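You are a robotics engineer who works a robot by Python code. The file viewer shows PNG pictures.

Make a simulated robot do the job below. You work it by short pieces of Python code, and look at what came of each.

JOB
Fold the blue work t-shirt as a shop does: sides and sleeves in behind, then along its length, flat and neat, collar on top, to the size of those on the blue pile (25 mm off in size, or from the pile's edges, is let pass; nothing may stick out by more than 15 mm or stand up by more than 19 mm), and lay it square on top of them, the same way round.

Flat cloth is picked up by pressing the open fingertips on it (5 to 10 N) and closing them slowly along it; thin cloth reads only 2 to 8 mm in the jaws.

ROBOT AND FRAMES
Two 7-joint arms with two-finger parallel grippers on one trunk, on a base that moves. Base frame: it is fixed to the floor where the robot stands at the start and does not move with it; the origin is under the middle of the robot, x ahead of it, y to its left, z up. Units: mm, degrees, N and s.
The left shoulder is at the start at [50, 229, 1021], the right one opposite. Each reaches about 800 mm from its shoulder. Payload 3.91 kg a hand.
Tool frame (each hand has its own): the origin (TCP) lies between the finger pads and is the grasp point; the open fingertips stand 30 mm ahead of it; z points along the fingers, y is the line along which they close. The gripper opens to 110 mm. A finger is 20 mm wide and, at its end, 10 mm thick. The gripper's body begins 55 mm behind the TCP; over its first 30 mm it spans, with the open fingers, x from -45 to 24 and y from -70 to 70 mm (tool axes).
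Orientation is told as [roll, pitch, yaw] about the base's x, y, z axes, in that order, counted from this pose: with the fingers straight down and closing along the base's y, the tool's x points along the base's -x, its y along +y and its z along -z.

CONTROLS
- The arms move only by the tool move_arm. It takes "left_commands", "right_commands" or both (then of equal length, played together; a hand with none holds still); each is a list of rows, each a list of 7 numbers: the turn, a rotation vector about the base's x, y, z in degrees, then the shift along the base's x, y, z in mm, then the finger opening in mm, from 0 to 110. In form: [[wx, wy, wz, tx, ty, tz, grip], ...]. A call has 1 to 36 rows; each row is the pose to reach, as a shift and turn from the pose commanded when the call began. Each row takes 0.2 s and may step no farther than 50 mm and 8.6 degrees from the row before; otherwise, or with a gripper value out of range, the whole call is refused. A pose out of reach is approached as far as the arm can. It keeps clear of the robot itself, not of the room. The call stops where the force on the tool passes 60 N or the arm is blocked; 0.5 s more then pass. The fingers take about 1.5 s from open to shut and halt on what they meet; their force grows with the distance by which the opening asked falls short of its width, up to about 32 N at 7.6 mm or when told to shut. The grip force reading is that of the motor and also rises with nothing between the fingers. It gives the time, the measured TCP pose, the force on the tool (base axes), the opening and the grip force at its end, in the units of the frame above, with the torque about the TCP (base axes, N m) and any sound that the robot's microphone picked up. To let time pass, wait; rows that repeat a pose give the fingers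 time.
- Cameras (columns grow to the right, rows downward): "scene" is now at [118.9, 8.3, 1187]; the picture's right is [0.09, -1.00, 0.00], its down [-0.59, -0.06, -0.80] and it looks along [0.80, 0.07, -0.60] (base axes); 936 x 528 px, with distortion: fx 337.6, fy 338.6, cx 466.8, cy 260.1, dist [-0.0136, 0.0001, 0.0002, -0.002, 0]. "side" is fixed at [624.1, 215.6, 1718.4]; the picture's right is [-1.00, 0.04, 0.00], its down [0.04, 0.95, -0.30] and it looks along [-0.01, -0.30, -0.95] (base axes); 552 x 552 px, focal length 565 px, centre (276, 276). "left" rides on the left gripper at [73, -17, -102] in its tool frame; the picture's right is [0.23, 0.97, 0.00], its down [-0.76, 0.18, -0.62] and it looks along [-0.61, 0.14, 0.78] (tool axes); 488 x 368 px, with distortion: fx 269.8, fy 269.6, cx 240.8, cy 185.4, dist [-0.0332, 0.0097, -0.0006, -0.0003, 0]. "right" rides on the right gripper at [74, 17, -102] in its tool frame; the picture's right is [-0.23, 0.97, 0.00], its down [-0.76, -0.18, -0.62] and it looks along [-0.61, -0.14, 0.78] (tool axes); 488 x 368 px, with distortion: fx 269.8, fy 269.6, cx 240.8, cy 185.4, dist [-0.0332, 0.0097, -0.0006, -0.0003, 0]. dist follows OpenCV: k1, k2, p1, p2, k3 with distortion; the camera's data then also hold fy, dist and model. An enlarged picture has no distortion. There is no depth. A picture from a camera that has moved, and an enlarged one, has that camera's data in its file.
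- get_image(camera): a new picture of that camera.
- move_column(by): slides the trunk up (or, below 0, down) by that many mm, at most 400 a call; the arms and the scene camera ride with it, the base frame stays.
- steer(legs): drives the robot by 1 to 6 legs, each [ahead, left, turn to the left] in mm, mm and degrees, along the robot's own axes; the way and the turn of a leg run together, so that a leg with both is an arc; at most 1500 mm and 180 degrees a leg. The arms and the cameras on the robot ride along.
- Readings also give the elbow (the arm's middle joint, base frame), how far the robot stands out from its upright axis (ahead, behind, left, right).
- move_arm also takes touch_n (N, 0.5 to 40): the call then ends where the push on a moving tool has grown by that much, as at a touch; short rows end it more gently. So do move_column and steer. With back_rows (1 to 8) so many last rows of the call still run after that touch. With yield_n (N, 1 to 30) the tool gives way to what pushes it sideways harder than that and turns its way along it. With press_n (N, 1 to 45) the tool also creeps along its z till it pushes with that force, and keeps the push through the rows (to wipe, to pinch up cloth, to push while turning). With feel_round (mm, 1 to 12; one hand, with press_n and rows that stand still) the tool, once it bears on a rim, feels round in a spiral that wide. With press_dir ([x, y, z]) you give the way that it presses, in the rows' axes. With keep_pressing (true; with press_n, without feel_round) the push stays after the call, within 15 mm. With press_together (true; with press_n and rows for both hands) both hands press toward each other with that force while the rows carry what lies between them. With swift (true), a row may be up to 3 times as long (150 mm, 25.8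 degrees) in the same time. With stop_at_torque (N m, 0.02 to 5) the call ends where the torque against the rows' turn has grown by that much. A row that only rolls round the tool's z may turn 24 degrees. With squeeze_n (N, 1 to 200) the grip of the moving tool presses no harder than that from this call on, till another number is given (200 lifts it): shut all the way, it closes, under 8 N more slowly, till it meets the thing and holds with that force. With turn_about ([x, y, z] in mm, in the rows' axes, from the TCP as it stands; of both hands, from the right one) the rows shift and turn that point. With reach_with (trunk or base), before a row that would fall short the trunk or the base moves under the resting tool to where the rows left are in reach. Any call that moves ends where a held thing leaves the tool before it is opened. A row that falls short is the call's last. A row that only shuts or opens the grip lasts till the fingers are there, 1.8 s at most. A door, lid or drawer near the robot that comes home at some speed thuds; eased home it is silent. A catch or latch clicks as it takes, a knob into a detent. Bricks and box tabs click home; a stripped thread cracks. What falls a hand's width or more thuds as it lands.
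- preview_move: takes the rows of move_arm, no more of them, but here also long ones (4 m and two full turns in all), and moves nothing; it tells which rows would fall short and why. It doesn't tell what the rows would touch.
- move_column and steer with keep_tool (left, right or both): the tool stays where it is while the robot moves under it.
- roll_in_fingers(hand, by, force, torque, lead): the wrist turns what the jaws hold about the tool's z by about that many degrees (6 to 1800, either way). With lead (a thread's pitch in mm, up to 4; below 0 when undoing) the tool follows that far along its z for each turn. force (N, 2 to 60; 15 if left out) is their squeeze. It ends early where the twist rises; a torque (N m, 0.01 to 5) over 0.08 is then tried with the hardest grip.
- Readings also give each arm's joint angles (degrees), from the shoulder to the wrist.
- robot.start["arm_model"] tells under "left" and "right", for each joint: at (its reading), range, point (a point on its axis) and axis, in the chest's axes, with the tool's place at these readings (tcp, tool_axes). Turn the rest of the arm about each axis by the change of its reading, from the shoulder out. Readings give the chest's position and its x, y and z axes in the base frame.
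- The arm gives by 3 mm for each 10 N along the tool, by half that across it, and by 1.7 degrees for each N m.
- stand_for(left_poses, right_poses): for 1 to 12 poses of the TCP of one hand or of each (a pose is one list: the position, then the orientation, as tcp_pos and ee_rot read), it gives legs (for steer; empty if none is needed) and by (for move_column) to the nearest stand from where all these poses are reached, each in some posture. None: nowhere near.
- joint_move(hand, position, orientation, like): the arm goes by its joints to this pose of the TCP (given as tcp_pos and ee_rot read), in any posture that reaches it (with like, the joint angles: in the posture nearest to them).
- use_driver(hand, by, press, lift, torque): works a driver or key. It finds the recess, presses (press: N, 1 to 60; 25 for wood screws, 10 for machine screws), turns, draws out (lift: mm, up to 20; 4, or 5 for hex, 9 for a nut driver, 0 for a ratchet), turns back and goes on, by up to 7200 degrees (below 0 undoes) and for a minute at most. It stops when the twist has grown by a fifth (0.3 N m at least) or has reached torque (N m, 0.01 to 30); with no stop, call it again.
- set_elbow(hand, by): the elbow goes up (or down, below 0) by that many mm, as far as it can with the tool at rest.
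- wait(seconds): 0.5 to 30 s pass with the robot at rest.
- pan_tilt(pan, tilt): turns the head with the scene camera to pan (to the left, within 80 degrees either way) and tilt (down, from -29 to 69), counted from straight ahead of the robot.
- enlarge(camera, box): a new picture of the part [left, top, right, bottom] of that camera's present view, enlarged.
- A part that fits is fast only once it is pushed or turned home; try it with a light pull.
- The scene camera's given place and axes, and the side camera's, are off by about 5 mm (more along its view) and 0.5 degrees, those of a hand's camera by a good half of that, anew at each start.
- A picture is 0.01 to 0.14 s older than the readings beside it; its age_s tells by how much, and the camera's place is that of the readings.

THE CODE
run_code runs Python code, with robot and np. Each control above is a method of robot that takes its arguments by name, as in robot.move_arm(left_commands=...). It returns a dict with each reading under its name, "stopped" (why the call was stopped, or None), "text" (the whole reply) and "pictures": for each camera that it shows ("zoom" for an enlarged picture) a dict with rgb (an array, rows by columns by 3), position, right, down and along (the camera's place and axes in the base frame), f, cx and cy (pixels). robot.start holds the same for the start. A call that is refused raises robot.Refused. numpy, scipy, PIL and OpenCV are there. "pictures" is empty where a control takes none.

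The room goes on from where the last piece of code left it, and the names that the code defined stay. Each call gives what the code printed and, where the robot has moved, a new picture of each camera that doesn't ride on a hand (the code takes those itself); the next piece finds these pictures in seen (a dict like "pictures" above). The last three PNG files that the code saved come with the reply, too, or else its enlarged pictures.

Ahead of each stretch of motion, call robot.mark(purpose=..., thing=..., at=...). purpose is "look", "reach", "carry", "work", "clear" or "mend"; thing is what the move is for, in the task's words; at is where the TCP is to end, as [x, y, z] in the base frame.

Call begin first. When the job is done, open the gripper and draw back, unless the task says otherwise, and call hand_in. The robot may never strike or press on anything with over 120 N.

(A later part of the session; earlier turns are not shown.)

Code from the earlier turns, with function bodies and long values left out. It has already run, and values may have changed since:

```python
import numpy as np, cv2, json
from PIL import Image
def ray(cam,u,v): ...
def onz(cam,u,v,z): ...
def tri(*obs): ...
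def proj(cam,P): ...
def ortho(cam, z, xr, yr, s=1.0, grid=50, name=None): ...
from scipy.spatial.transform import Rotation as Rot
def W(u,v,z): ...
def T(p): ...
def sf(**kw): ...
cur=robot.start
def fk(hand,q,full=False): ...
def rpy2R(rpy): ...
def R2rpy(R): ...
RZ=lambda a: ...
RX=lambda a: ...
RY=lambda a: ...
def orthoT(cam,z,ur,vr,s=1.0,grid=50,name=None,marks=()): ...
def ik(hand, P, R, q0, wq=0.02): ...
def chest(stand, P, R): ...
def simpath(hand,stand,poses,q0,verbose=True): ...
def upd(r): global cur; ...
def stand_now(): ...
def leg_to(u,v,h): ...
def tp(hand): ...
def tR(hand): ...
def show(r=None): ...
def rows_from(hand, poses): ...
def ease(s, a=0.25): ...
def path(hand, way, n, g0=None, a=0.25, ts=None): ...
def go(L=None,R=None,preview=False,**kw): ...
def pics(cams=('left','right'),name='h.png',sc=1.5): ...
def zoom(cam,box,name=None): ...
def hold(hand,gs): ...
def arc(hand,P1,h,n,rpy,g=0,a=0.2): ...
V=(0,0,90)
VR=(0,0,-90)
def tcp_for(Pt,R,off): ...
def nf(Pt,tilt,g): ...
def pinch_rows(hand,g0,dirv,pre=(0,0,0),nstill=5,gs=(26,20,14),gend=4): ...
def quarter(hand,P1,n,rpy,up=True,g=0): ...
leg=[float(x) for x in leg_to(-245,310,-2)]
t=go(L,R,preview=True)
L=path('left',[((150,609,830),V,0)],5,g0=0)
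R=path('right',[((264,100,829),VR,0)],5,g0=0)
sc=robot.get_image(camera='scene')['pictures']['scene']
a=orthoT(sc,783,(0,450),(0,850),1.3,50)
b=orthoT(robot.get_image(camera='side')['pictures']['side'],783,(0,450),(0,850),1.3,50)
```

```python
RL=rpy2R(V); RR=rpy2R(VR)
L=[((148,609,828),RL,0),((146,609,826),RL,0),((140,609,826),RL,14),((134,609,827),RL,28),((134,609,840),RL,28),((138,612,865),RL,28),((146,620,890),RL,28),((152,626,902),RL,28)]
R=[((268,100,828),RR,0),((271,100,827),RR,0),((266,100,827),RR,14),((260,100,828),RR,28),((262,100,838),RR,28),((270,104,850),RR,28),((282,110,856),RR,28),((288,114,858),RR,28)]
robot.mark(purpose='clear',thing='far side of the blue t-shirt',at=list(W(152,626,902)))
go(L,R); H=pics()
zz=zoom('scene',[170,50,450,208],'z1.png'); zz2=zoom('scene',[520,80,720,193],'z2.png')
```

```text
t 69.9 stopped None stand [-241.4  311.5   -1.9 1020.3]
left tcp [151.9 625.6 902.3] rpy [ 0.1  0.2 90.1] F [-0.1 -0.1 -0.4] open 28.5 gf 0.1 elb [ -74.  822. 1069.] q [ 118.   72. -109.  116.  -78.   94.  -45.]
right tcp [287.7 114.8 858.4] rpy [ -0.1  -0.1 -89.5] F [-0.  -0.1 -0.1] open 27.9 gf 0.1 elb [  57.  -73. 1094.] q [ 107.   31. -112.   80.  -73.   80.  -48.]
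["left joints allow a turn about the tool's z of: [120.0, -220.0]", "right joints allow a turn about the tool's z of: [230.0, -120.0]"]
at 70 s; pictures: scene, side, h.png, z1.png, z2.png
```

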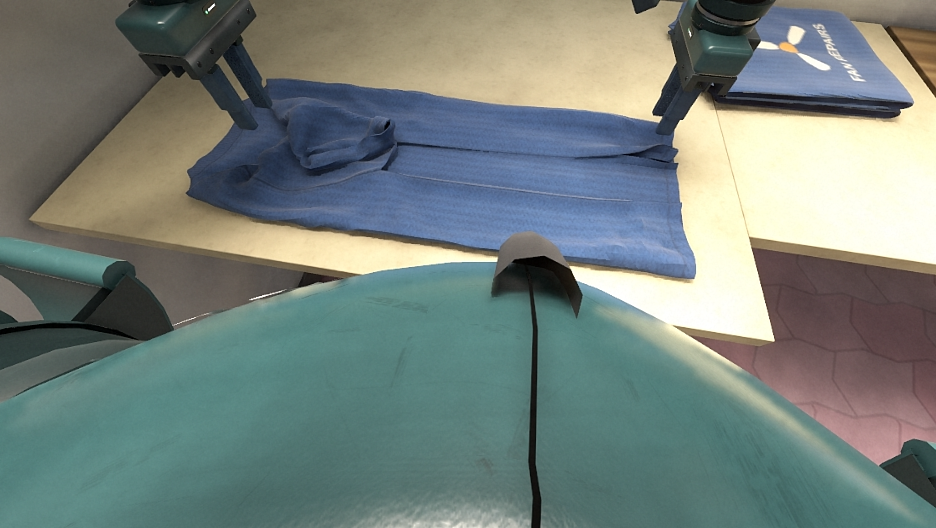

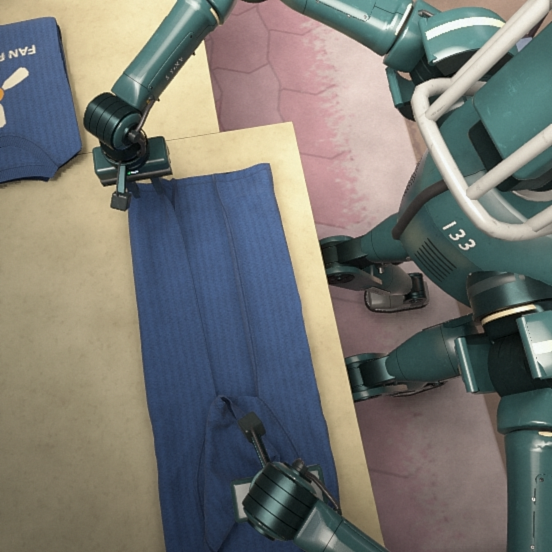

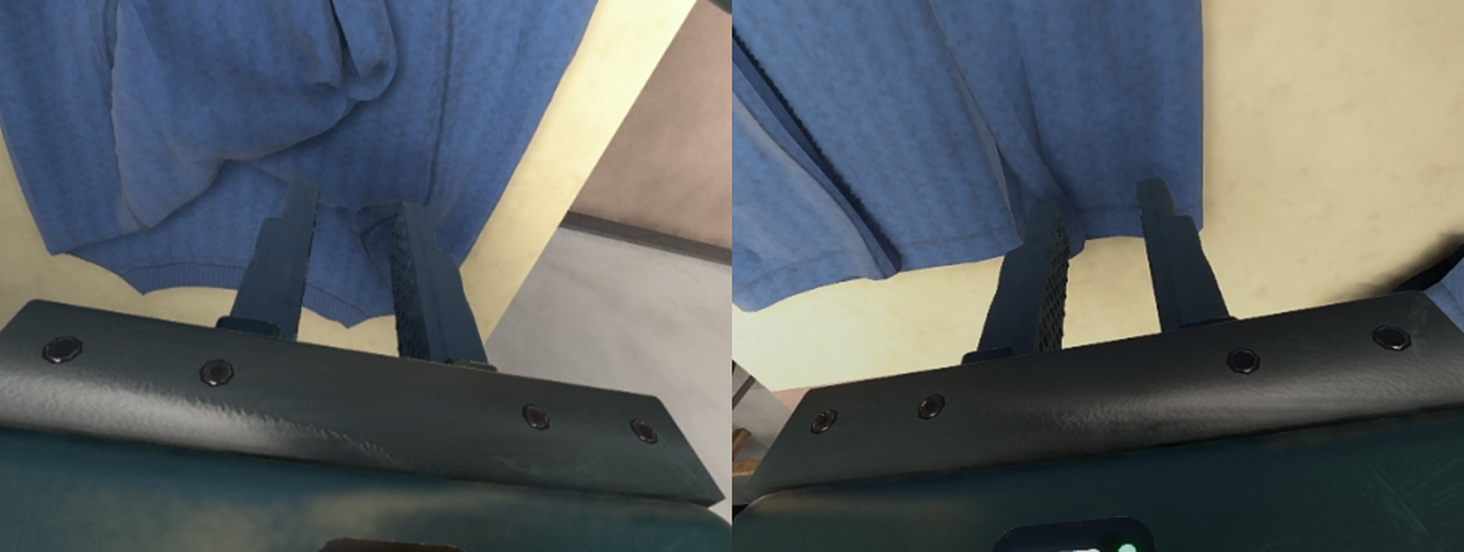

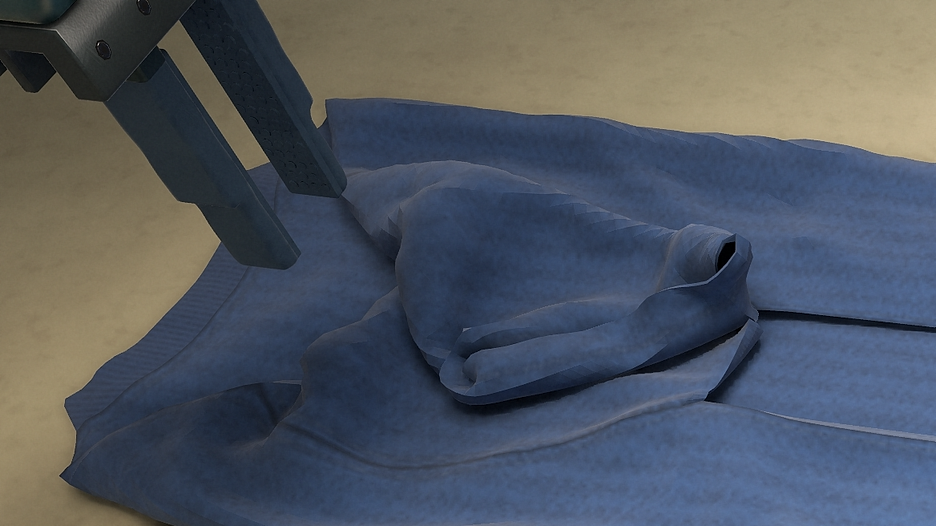

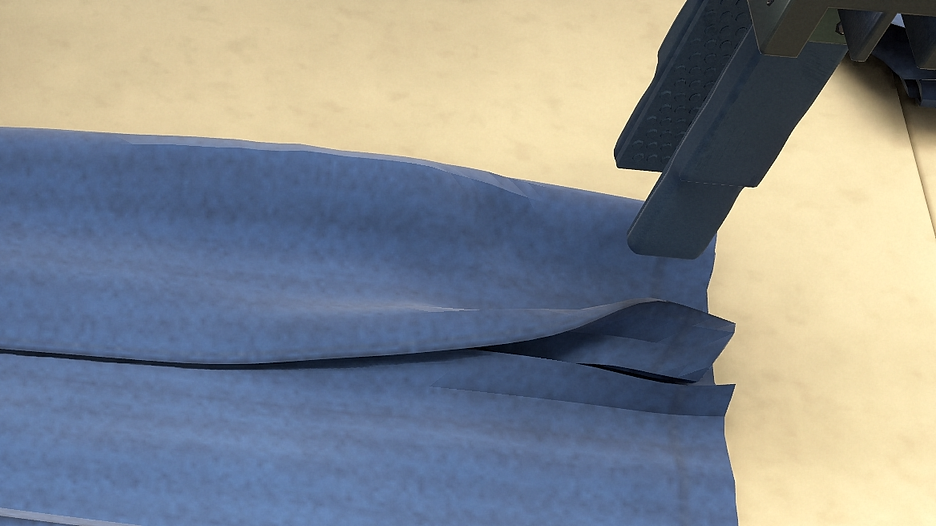

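```python
za=zoom('scene',[265,80,421,168],'z1.png')
zc=zoom('left',[40,0,300,196],'z2.png'); Image.fromarray(zc['rgb']).resize((976,736),Image.LANCZOS).save('z2.png')
zb=zoom('side',[150,380,322,552],'z3.png')
```

```text
at 70 s; pictures: z1.png, z2.png, z3.png
```

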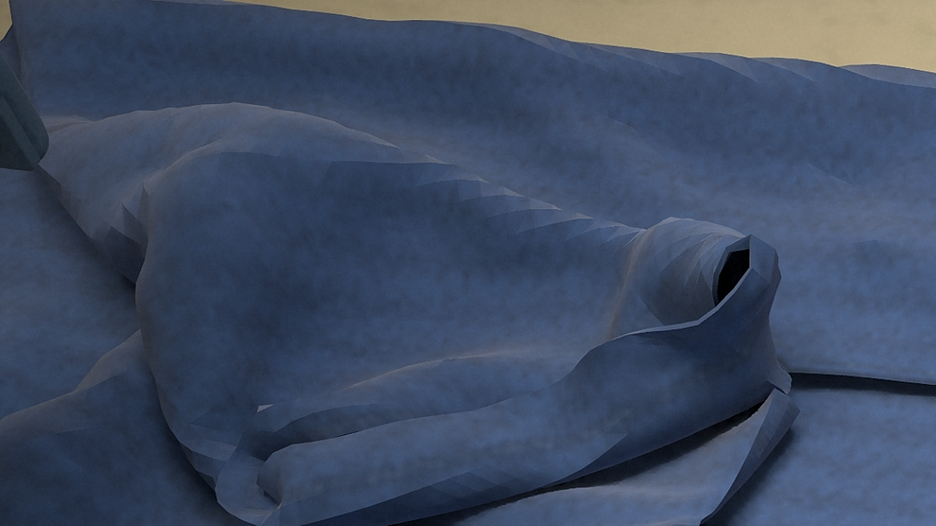

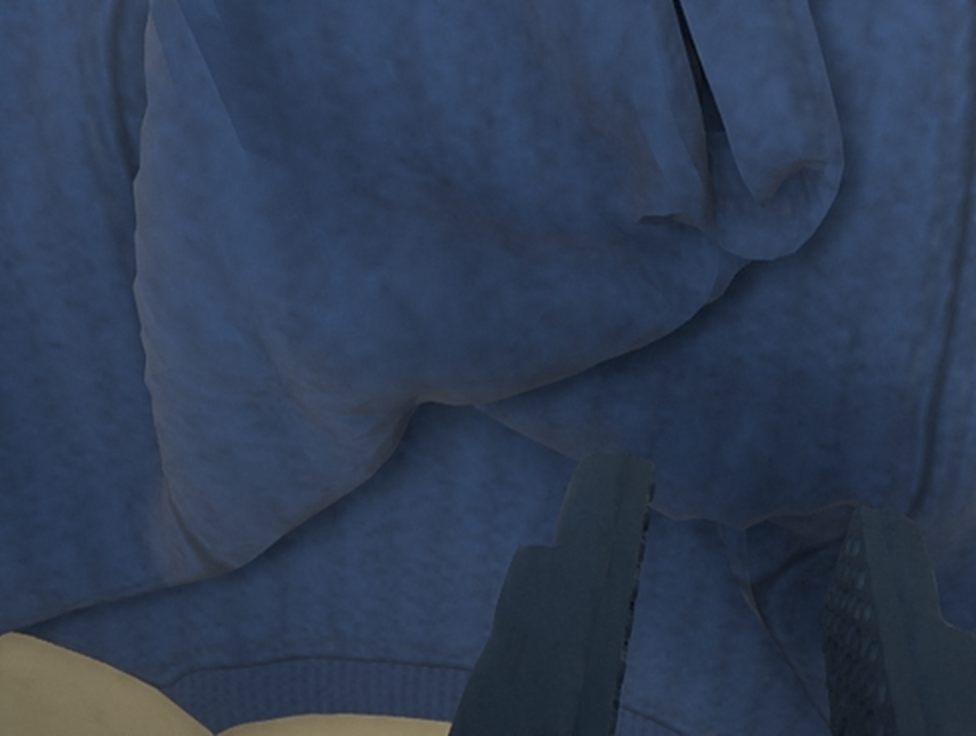

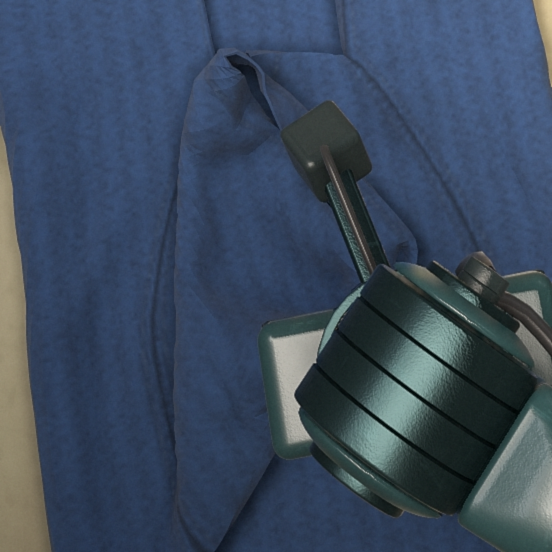

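```python
for k,obs in {'tip':((za,257,406),(zc,319,109.5)),'lip end':((za,260,478),(zc,381,102.5)),'round end':((za,218,490),(zc,382,130)),'corner':((za,750,237),(zb,226,50)),'ridge':((za,215,153),(zc,120,74)),'notch':((za,137,283),(zc,236,203)),'shoulder':((za,40,167),(zc,118,285)),'armpit':((za,780,372),(zb,216,52))}.items():
    p,e=tri(*obs); print(k,T(p).round(1),e)
lipA=[(275,455),(400,420),(520,395),(562,378),(610,341),(695,322)]
for z in (805,815,825):
    print(z,[tuple(T(onz(za,*a,z))[:2].round().astype(int).tolist()) for a in lipA],'| left',[tuple(T(onz(zc,*a,z))[:2].round().astype(int).tolist()) for a in [(375,98),(360,62),(340,0)]],'| side',[tuple(T(onz(zb,*a,z))[:2].round().astype(int).tolist()) for a in [(282,125),(262,75),(240,55)]])
```

```text
tip [177.4 607.3 796.1] [5.8, 5.8]
lip end [155.  598.6 795.5] [4.7, 4.7]
round end [152.1 609.2 792.4] [4.8, 4.8]
corner [208.3 481.6 840.4] [7.3, 7.3]
ridge [225.1 608.4 838.2] [17.4, 17.4]
notch [206.7 650.  800.7] [4.8, 4.8]
shoulder [272.2 722.5 773.9] [3.9, 3.9]
armpit [214.1 480.3 798.1] [11.6, 11.6]
805 [(153, 595), (168, 570), (181, 545), (188, 537), (202, 529), (212, 511)] | left [(161, 592), (168, 582), (178, 566)] | side [(194, 512), (199, 486), (208, 475)]
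815 [(144, 587), (159, 563), (172, 539), (179, 531), (192, 523), (202, 506)] | left [(161, 590), (168, 580), (178, 565)] | side [(193, 513), (199, 487), (208, 476)]
825 [(135, 579), (150, 556), (162, 532), (169, 524), (182, 517), (191, 500)] | left [(162, 588), (168, 579), (178, 564)] | side [(192, 513), (198, 488), (207, 477)]
at 70 s; pictures: none, as the robot has not moved
```

```python
VB=(0,0,197)
n=30
L=path('left',[((260,615,885),(0,0,170),60),((305,607,850),VB,75),((303,606,830),VB,75),((205,575,828),VB,75)],n,g0=28,a=0.12,ts=[0.42,0.60,0.70,1.0])
R=path('right',[((306,103,836),VR,14),((308,102,818.5),VR,14),((308,102,818.5),VR,14),((319,102,818.5),VR,14),((316,106,828),VR,14),((222,112,828),VR,14),((222,114,862),VR,14)],n,g0=28,a=0.12,ts=[0.12,0.22,0.27,0.38,0.46,0.86,1.0])
def chk(ps,hand):
    P=np.array([tp(hand)]+[p[0] for p in ps]); Rs=[tR(hand)]+[p[1] for p in ps]
    return round(np.linalg.norm(np.diff(P,axis=0),axis=1).max(),1), round(max(np.degrees(Rot.from_matrix(Rs[i+1]@Rs[i].T).magnitude()) for i in range(len(ps))),1)
print(chk(L,'left'),chk(R,'right'))
t=go(L,R,preview=True)
if 'every row' in t:
    robot.mark(purpose='work',thing='smooth the far sleeve and flap of the blue t-shirt',at=list(W(95,540,826)))
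    go(L,R); H=pics()
    zz=zoom('scene',[170,50,450,208],'z1.png'); zz2=zoom('scene',[520,80,740,204],'z2.png')
```

```text
(np.float64(17.9), np.float64(7.2)) (np.float64(12.7), np.float64(0.2))
every row is in reach
t 76.5 stopped None stand [-241.4  311.5   -1.9 1020.3]
left tcp [205.2 575.3 828.2] rpy [   0.    -0.2 -162.9] F [ 0.2  0.1 -0.4] open 72.8 gf 0.1 elb [  -4.  782. 1078.] q [ 111.   57. -117.  107.  -82.   78.   65.]
right tcp [221.7 113.  861.8] rpy [ -0.2   0.3 -90.4] F [ 0.1  0.2 -0.1] open 13.5 gf 0.0 elb [  27. -111. 1103.] q [ 111.   40. -113.   99.  -75.   79.  -37.]
["left joints allow a turn about the tool's z of: [230.0, -110.0]", "right joints allow a turn about the tool's z of: [220.0, -130.0]"]
at 77 s; pictures: scene, side, h.png, z1.png, z2.png
```

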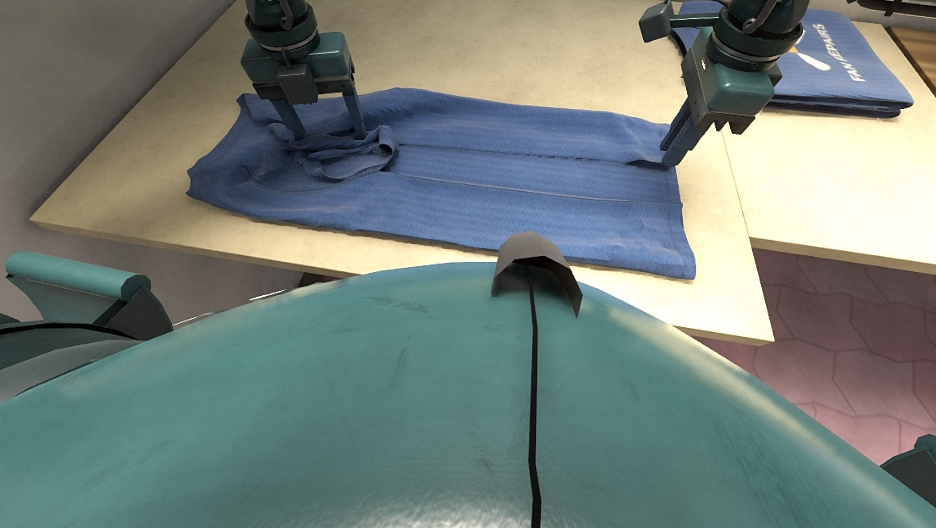

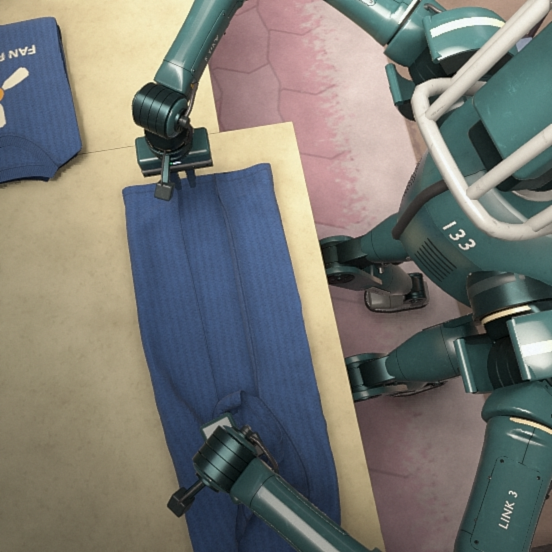

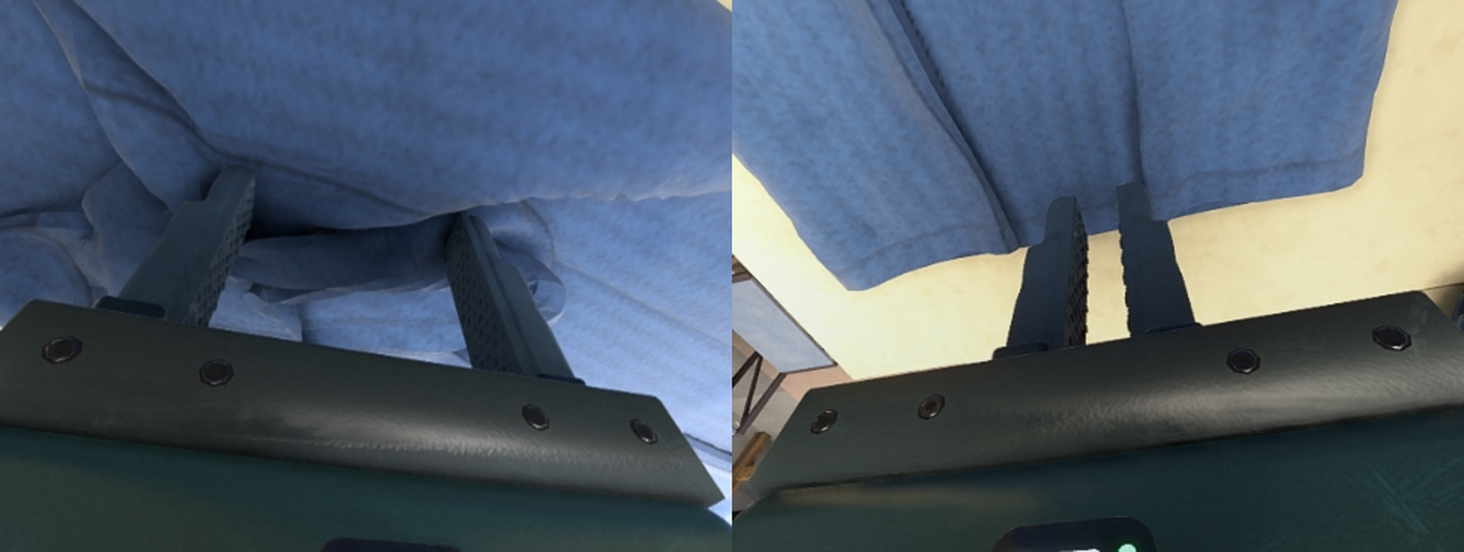

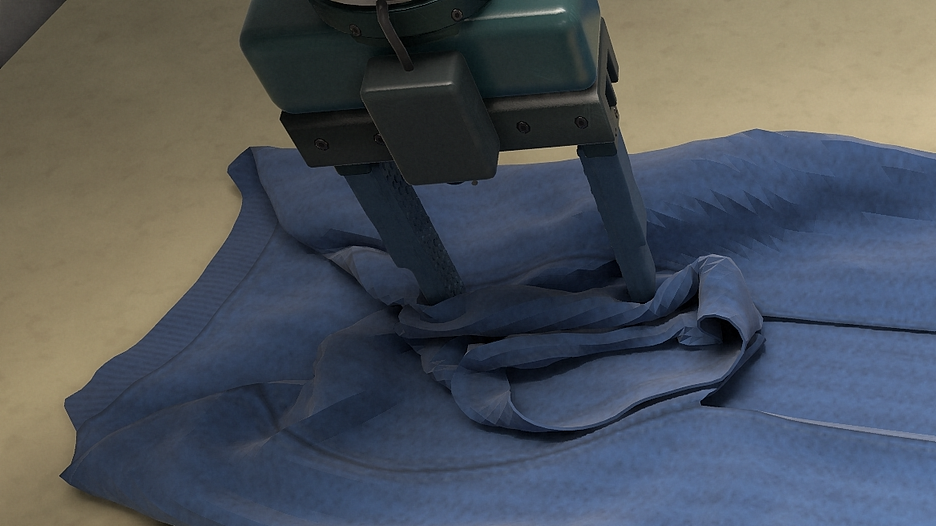

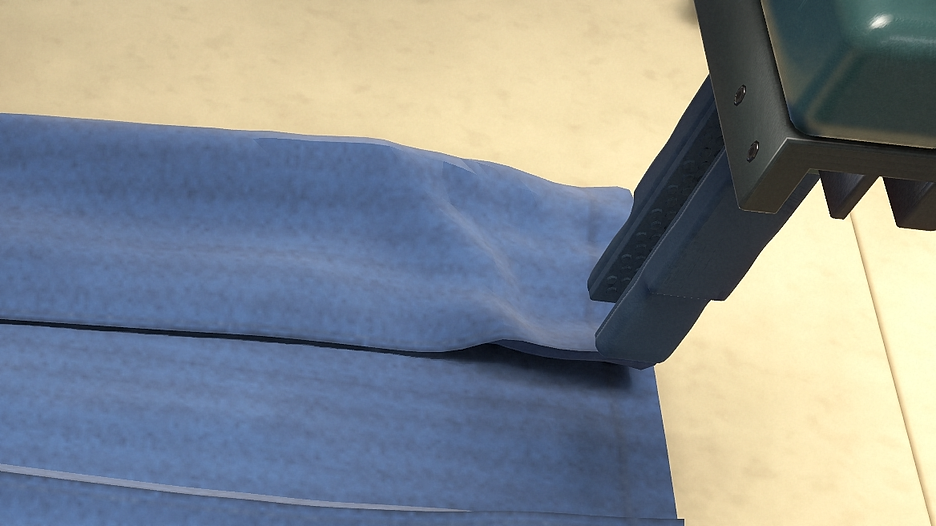

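```python
def ride_inverse(Pt,Rt,st):
    # pose now that becomes (Pt,Rt) after the robot has gone to stand st=(u,v,h)
    s=stand_now(); Rn=RZ(s[2]); Rs=RZ(st[2]); M=Rn@Rs.T
    return M@(np.array(Pt,float)-np.array([st[0],st[1],0]))+np.array([s[0],s[1],0]), M@Rt
ST=(-190,335,12)
RLm=rpy2R((0,0,272)); RRm=RZ(25)@RX(15)@rpy2R((0,0,-90))
print('right tool z',RRm[:,2].round(2))
pl,rl=ride_inverse((150,622,900),RLm,ST); pr,rr=ride_inverse((205,465,915),RRm,ST); print(pl,pr)
L=path('left',[((208,576,870),VB,60),(pl,rl,44)],15,g0=75,ts=[0.27,1.0],a=0.15)
R=path('right',[(pr,rr,44)],15,g0=14)
print(chk(L,'left'),chk(R,'right'))
t=go(L,R,preview=True)
if 'every row' in t:
    robot.mark(purpose='mend',thing='bunched far sleeve of the blue t-shirt',at=list(W(155,607,822)))
    go(L,R); HA=pics(name='h0.png'); zA=zoom('scene',[225,70,435,188],'z0.png')
    leg=[float(x) for x in leg_to(*ST)]; print(leg)
    upd(robot.steer(legs=[leg])); show(); H=pics()
```

```text
right tool z [-0.11  0.23 -0.97]
[157.62861834 508.42273635 900.        ] [173.30222216 342.8077064  915.        ]
(np.float64(14.3), np.float64(6.6)) (np.float64(21.4), np.float64(1.7))
every row is in reach
t 80.1 stopped None stand [-241.4  311.5   -1.9 1021.5]
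left tcp [157.2 509.  900. ] rpy [  -0.1    0.3 -101.9] F [-0.2  0.1 -0.1] open 45.2 gf 0.0 elb [   0.  762. 1124.] q [ 122.   51. -115.  117.  -72.   82.  140.]
right tcp [174.2 344.  914.8] rpy [ -0.   14.7 -78.9] F [ 0.1 -0.   0.2] open 42.6 gf 0.1 elb [  85.   13. 1118.] q [109.  14. -99.  93. -65.  72. -28.]
["left joints allow a turn about the tool's z of: [310.0, -30.0]", "right joints allow a turn about the tool's z of: [240.0, -150.0]"]
[53.4, 18.9, 13.9]
t 81.4 stopped None stand [-195.   331.    11.8 1021.4]
left tcp [149.1 622.8 899.8] rpy [ -0.1   0.2 -88.2] F [-0.3 -0.1 -0.1] open 45.2 gf 0.0 elb [ -64.  832. 1124.] q [ 122.   51. -115.  117.  -72.   82.  140.]
right tcp [204.3 466.1 914.9] rpy [  0.   14.7 -65.2] F [0.2 0.1 0.1] open 42.6 gf 0.1 elb [ 197.  124. 1118.] q [109.  14. -99.  93. -65.  72. -28.]
at 81 s; pictures: scene, side, h0.png, z0.png, h.png
```

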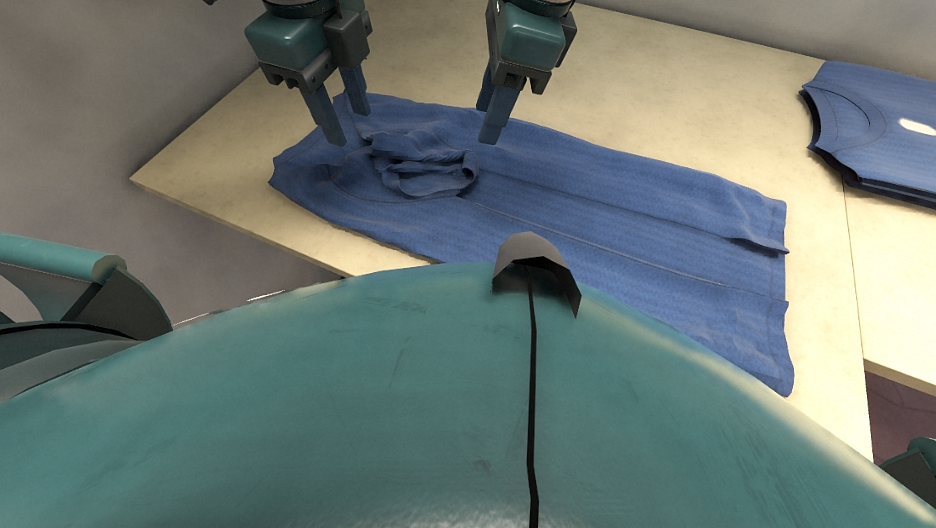

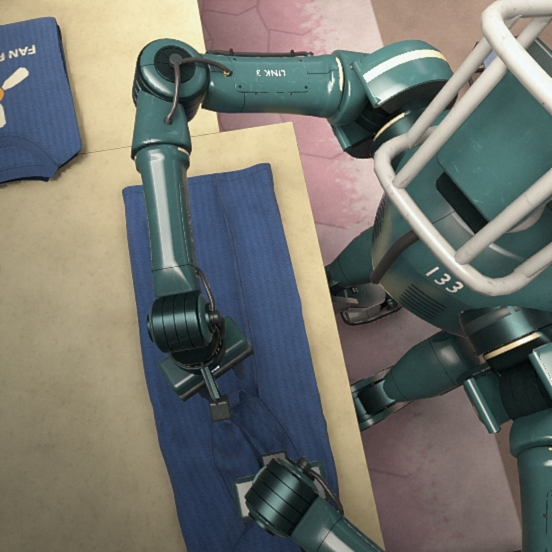

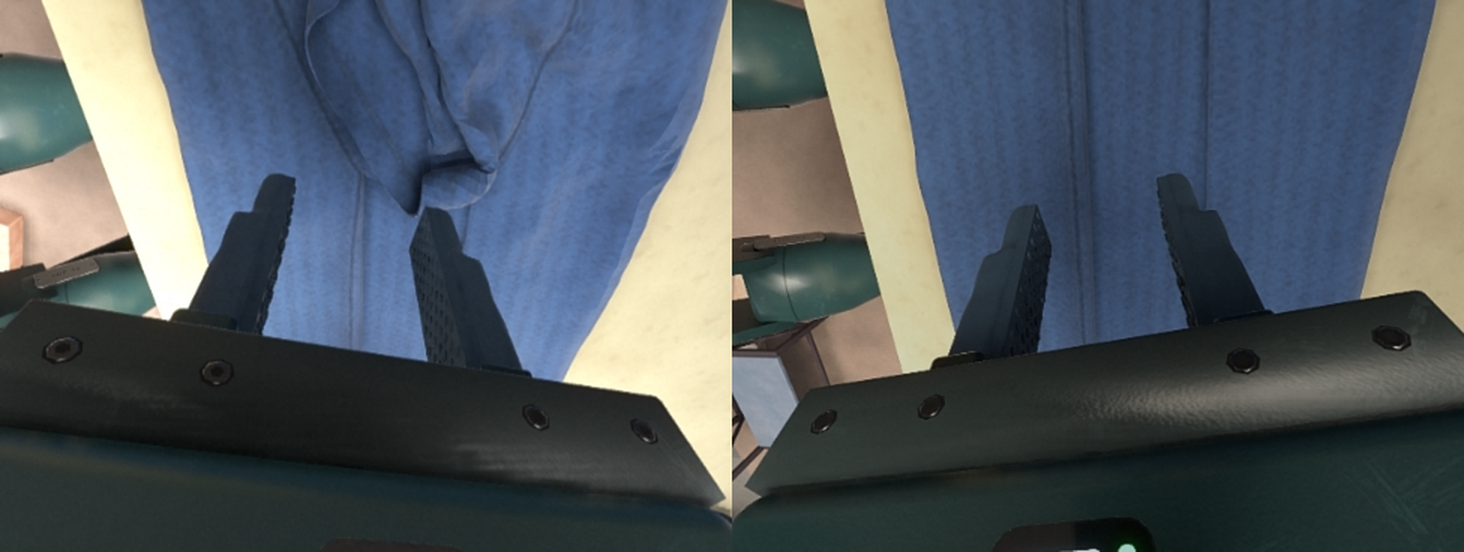

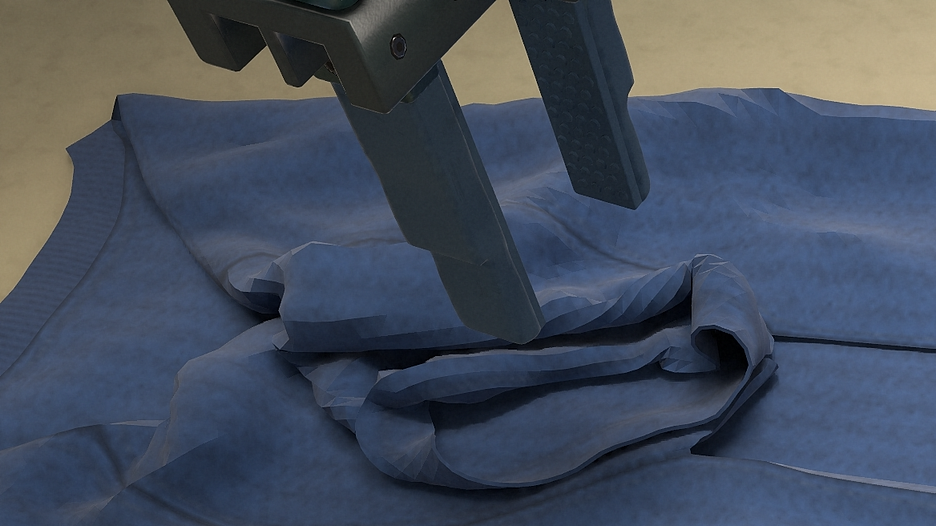

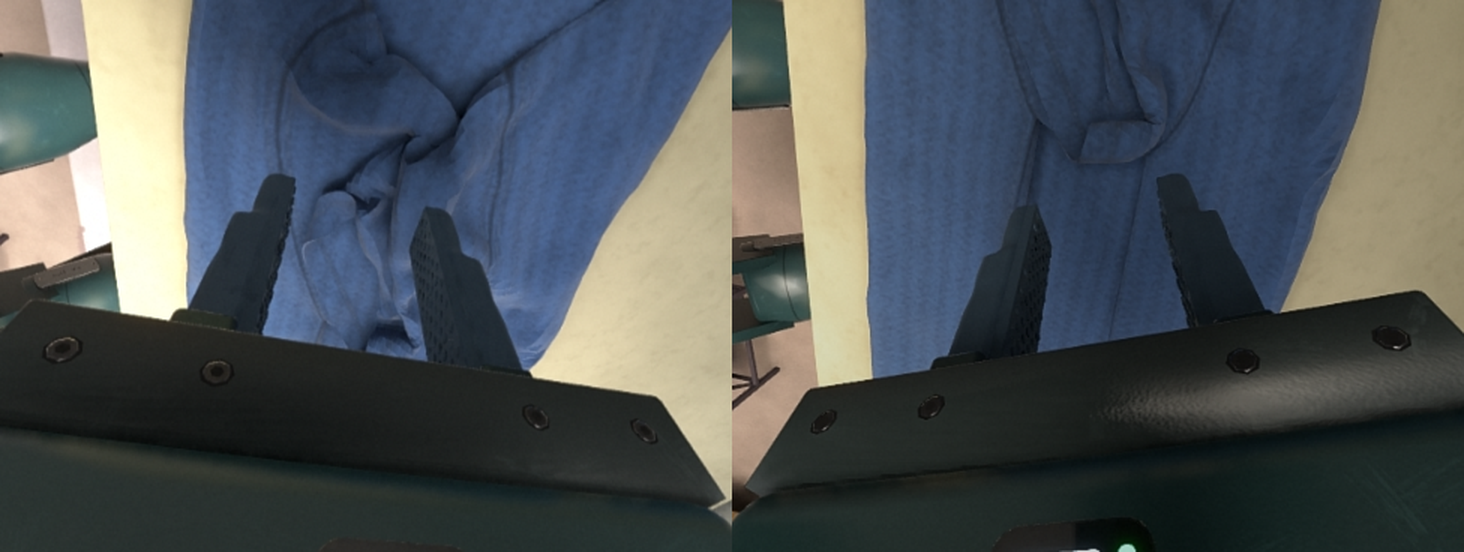

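```python
def big(z,name,k=2): Image.fromarray(np.clip(z['rgb'].astype(float)*1.35,0,255).astype(np.uint8)).resize((z['rgb'].shape[1]*k,z['rgb'].shape[0]*k),Image.LANCZOS).save(name)
za=zoom('scene',[345,120,501,208]); big(za,'z1.png',1)
zl=zoom('left',[160,60,340,196]); big(zl,'z2.png')
zr=zoom('right',[165,0,325,121]); big(zr,'z3.png')
```

```text
at 81 s; pictures: z1.png, z2.png, z3.png
```

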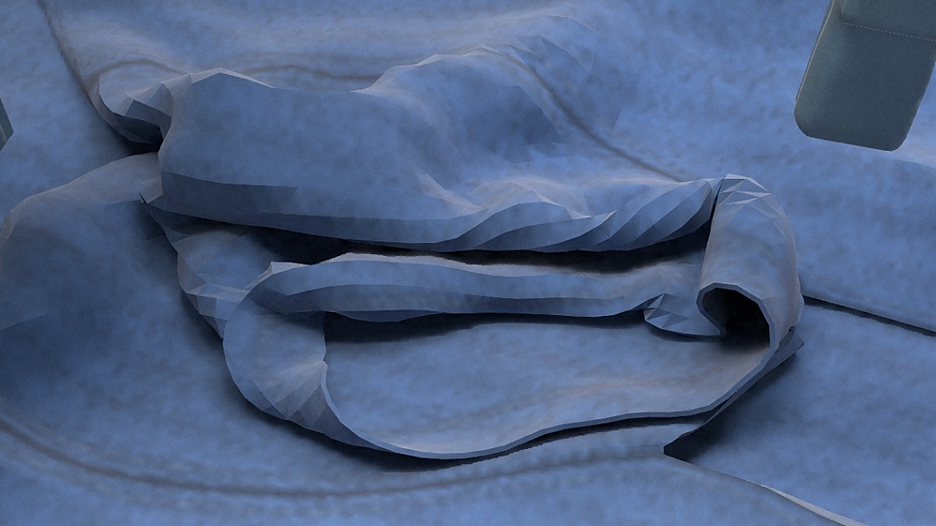

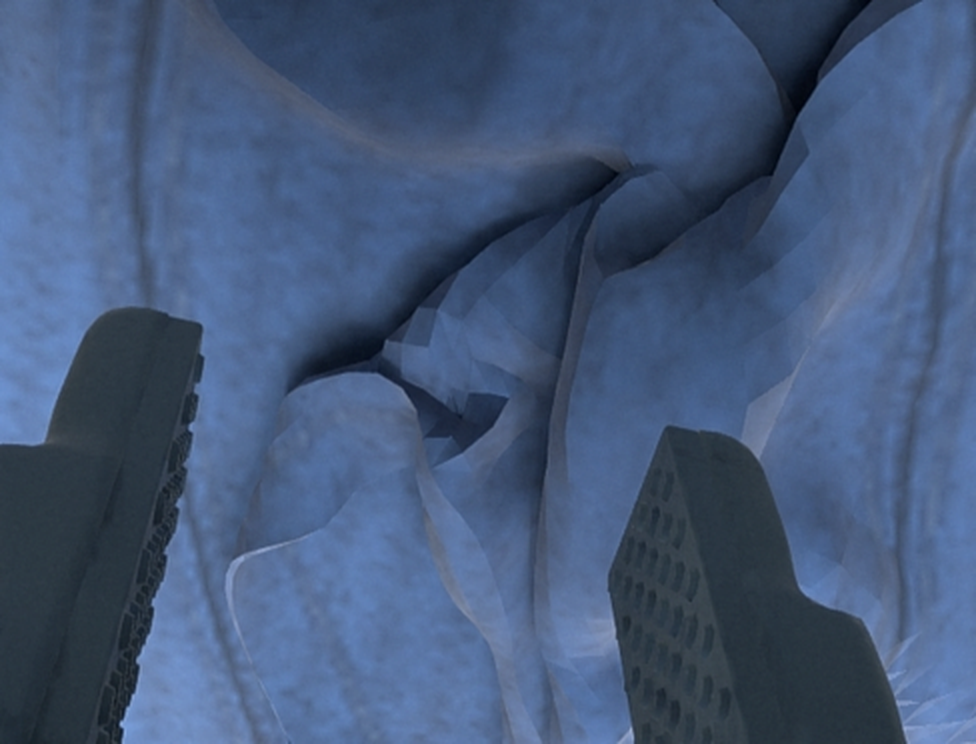

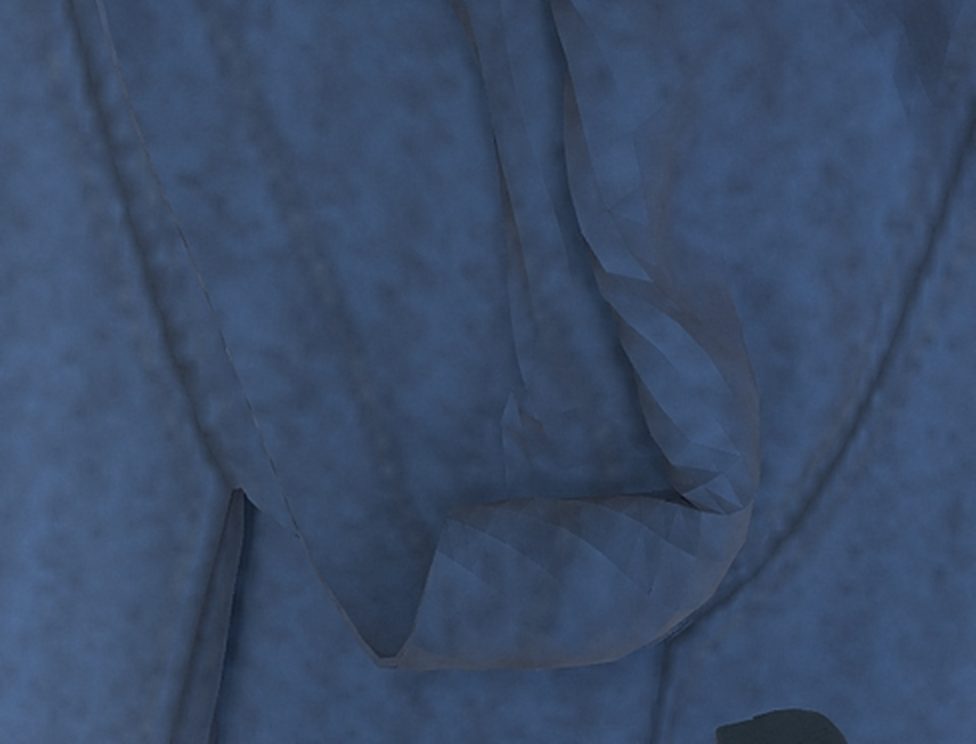

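```python
for k,obs in {'L lip':((za,326,362),(zl,325/2,528/2)),'L lip2':((za,345,425),(zl,230/2,580/2)),'L top':((za,272,262),(zl,410/2,400/2)),'L bunch':((za,140,197),(zl,625/2,172/2)),'L low':((za,243,397),(zl,287/2,395/2)),
 'R top front':((za,712,284),(zr,447/2,515/2)),'R corner':((za,775,345),(zr,385/2,660/2)),'R back':((za,727,177),(zr,740/2,510/2)),'R inner':((za,663,294),(zr,512/2,395/2)),'near armpit':((za,665,447),(zr,238/2,490/2))}.items():
    p,e=tri(*obs); print(k,T(p).round(1),e)
for z in (795,805,815):
    print(z,'L',[tuple(T(onz(zl,a[0]/2,a[1]/2,z))[:2].round().astype(int).tolist()) for a in [(230,580),(325,528),(287,395),(360,375),(410,400),(430,480)]],'R',[tuple(T(onz(zr,a[0]/2,a[1]/2,z))[:2].round().astype(int).tolist()) for a in [(385,660),(447,515),(620,660),(740,510),(238,490)]])
```

```text
L lip [141.3 571.5 803.2] [3.4, 3.4]
L lip2 [127.6 558.4 803.7] [4.1, 4.1]
L top [153.2 596.  807.7] [2.1, 2.1]
L bunch [169.  637.6 801.8] [3.5, 3.5]
L low [130.8 588.6 794.5] [3.6, 3.6]
R top front [188.9 498.8 809.6] [1.4, 1.4]
R corner [183.5 479.5 804.2] [2.7, 2.7]
R back [224.9 508.9 806.3] [3.3, 3.3]
R inner [193.7 514.  795.1] [1.1, 1.1]
near armpit [157.7 495.4 789.3] [2.7, 2.7]
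795 L [(131, 550), (145, 564), (134, 587), (144, 593), (153, 591), (160, 578)] R [(184, 476), (189, 496), (217, 483), (228, 506), (160, 494)]
805 L [(131, 557), (144, 570), (134, 592), (144, 598), (152, 596), (158, 583)] R [(185, 477), (189, 497), (216, 484), (227, 506), (162, 494)]
815 L [(131, 564), (143, 577), (133, 597), (143, 603), (151, 601), (157, 589)] R [(186, 479), (190, 498), (215, 485), (226, 506), (163, 495)]
at 81 s; pictures: none, as the robot has not moved
```

```python
RLg=RX(-18)@rpy2R((0,0,272)); RRg=rpy2R((0,0,-12)); print(RLg[:,2].round(2))
TIP=(0,0,30)
PL=tcp_for((142,586,795.5),RLg,TIP); PR=tcp_for((194,488,798.5),RRg,TIP)
L=path('left',[(PL+np.array([0,6,32]),RLg,40),(PL,RLg,40)],12,g0=44,ts=[0.7,1]); R=path('right',[(PR+np.array([0,-6,36]),RRg,40),(PR,RRg,40)],12,g0=44,ts=[0.7,1])
print(chk(L,'left'),chk(R,'right'))
t=go(L,R,preview=True)
if 'every row' in t:
    go(L,R); H=pics(); za=zoom('scene',[345,110,521,209]); big(za,'z1.png',1)
```

```text
[ 0.   -0.31 -0.95]
(np.float64(11.1), np.float64(2.9)) (np.float64(12.5), np.float64(8.7))
every row is in reach
Traceback (most recent call last):
  File "code45", line 9, in <module>
    go(L,R); H=pics(); za=zoom('scene',[345,110,521,209]); big(za,'z1.png',1)
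    ~~^^^^^
  File "code11", line 36, in go
    r=upd(robot.move_arm(**a,**kw)); show();
          ~~~~~~~~~~~~~~^^^^^^^^^^
Refused: row 4 steps farther than a row can; nothing moved
at 81 s; pictures: scene, side
```

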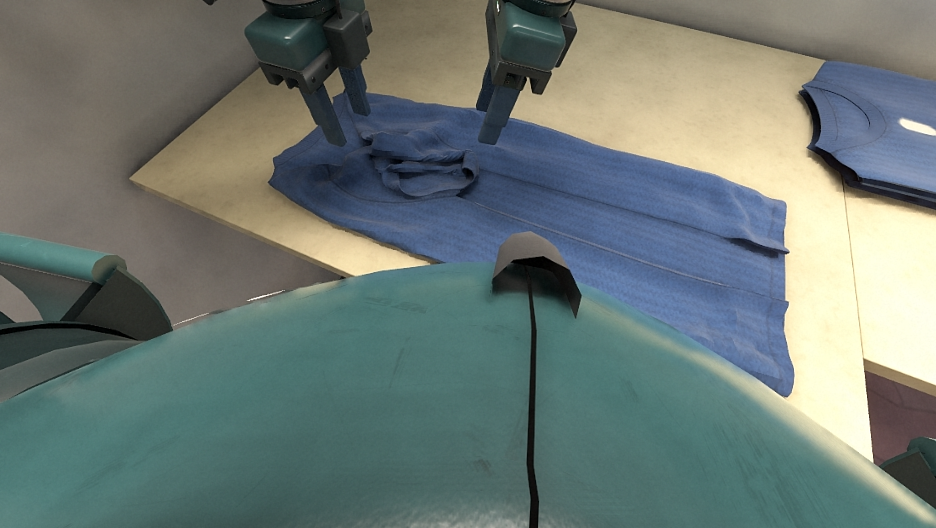

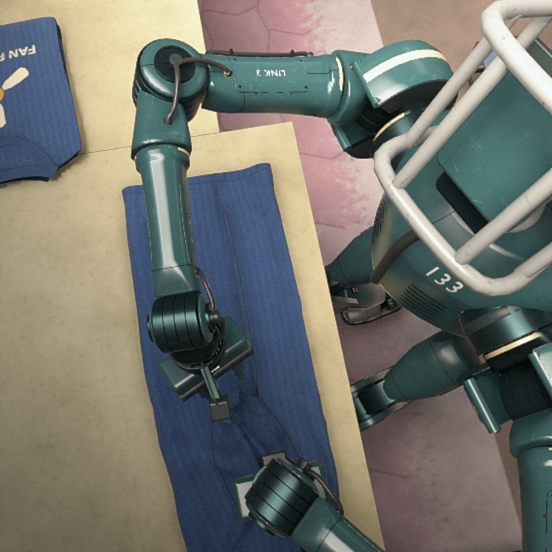

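```python
L=path('left',[(PL+np.array([0,6,32]),RLg,40),(PL,RLg,40)],14,g0=44,ts=[0.7,1]); R=path('right',[(PR+np.array([0,-6,36]),RRg,40),(PR,RRg,40)],14,g0=44,ts=[0.7,1])
go(L,R); H=pics(); za=zoom('scene',[345,110,521,209]); big(za,'z1.png',1)
```

```text
t 84.6 stopped None stand [-194.7  331.1   11.8 1022.1]
left tcp [142.3 595.8 824. ] rpy [ -0.6 -18.2 -87.9] F [-0.3  0.2  0.3] open 39.3 gf 0.0 elb [ -76.  852. 1070.] q [ 108.   58. -115.  119.  -72.   64.  134.]
right tcp [194.8 488.  828.6] rpy [  0.1   0.  -12. ] F [-0.  -0.1  0. ] open 39.5 gf 0.1 elb [ 198.  193. 1080.] q [ 102.    2. -104.   87.  -78.   77.  -74.]
["left joints allow a turn about the tool's z of: [310.0, -40.0]", "right joints allow a turn about the tool's z of: [270.0, -100.0]"]
at 85 s; pictures: scene, side, h.png, z1.png
```

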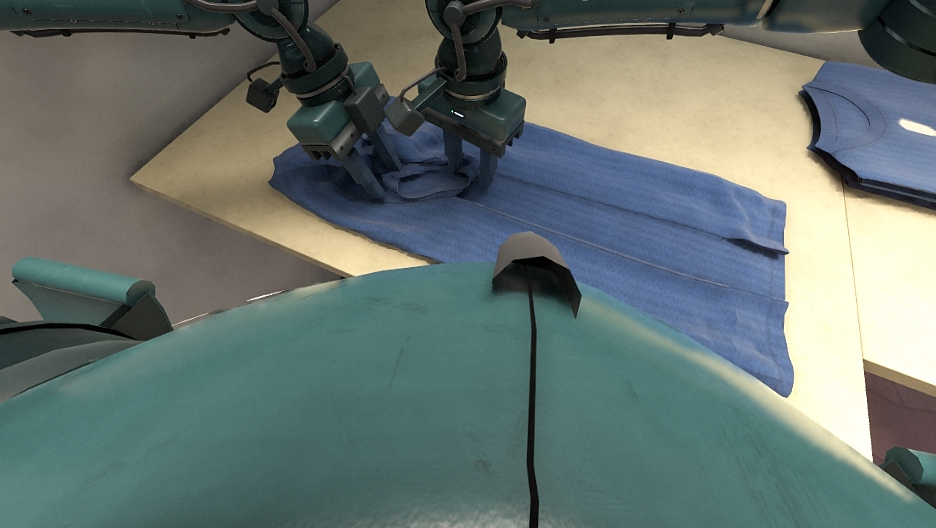

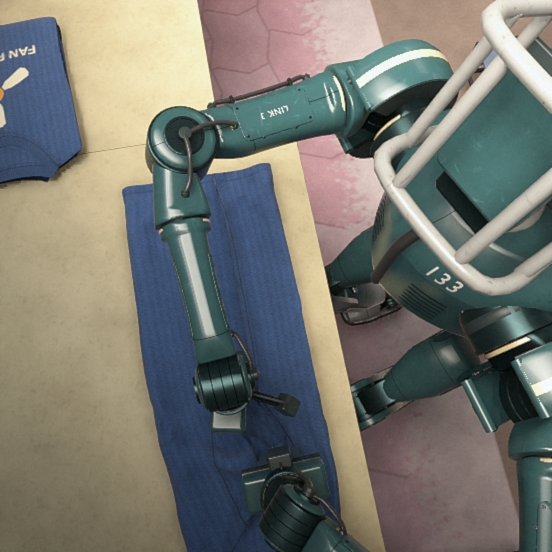

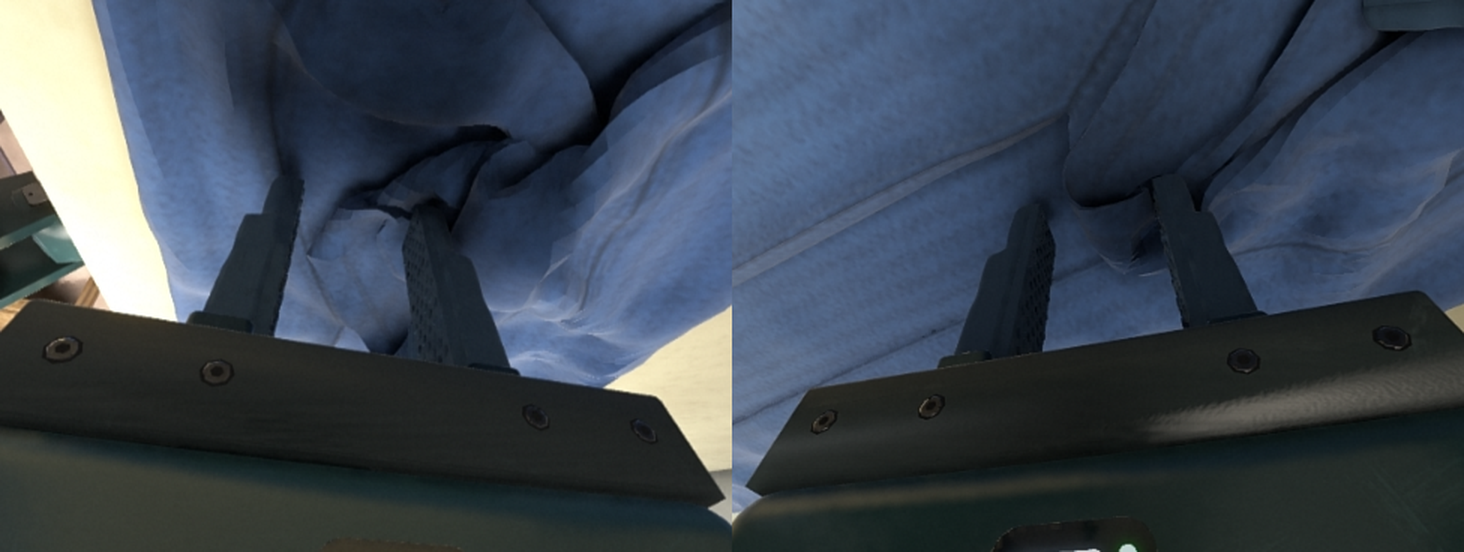

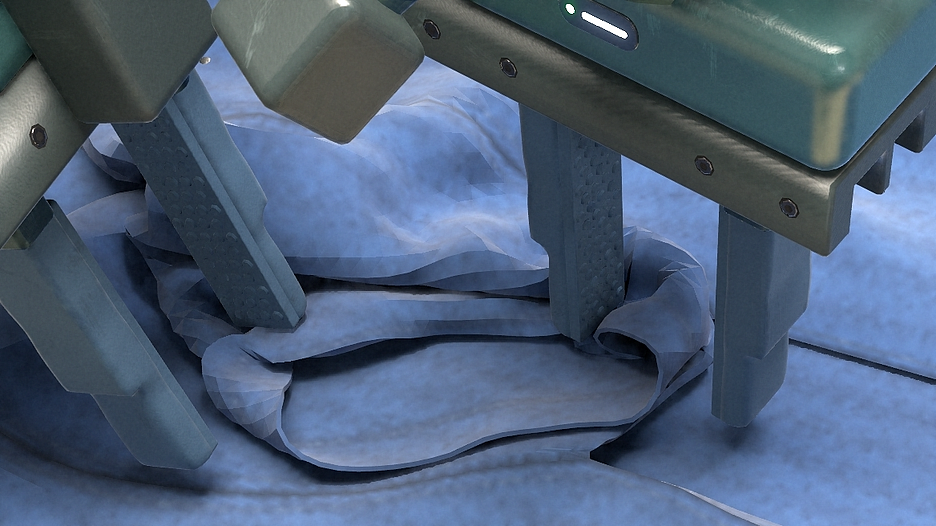

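```python
gs=[20,0,0]
upd(robot.move_arm(left_commands=hold('left',gs),right_commands=hold('right',gs))); show()
pl,pr=tp('left'),tp('right')
L=path('left',[(pl+np.array([12,10,48]),RLg,0)],6,g0=0); R=path('right',[(pr+np.array([6,-6,36]),RRg,0)],6,g0=0)
go(L,R); H=pics(); za=zoom('scene',[315,70,545,200]); big(za,'z1.png',1)
```

```text
t 91.1 stopped None stand [-194.7  331.1   11.8 1022.1]
left tcp [142.4 595.9 824.1] rpy [ -0.6 -18.2 -87.9] F [-0.3  0.2  0.2] open 3.2 gf 11.7 elb [ -76.  852. 1070.] q [ 108.   58. -115.  118.  -72.   64.  134.]
right tcp [194.7 488.  828.7] rpy [  0.1   0.  -12. ] F [ 0.1 -0.  -0.1] open 2.5 gf 31.5 elb [ 198.  193. 1080.] q [ 102.    2. -104.   87.  -78.   77.  -74.]
t 92.7 stopped None stand [-194.7  331.1   11.8 1021.9]
left tcp [154.  605.5 872. ] rpy [ -0.7 -17.8 -87.8] F [-0.3 -0.5 -0.1] open 3.2 gf 11.1 elb [ -79.  850. 1088.] q [ 114.   58. -113.  115.  -66.   71.  131.]
right tcp [200.3 482.4 864.6] rpy [  0.2   0.  -12. ] F [-0.1  0.4  0. ] open 2.5 gf 32.4 elb [ 197.  184. 1097.] q [ 105.    3. -101.   87.  -75.   81.  -75.]
["left joints allow a turn about the tool's z of: [300.0, -40.0]", "right joints allow a turn about the tool's z of: [280.0, -90.0]"]
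at 93 s; pictures: scene, side, h.png, z1.png
```

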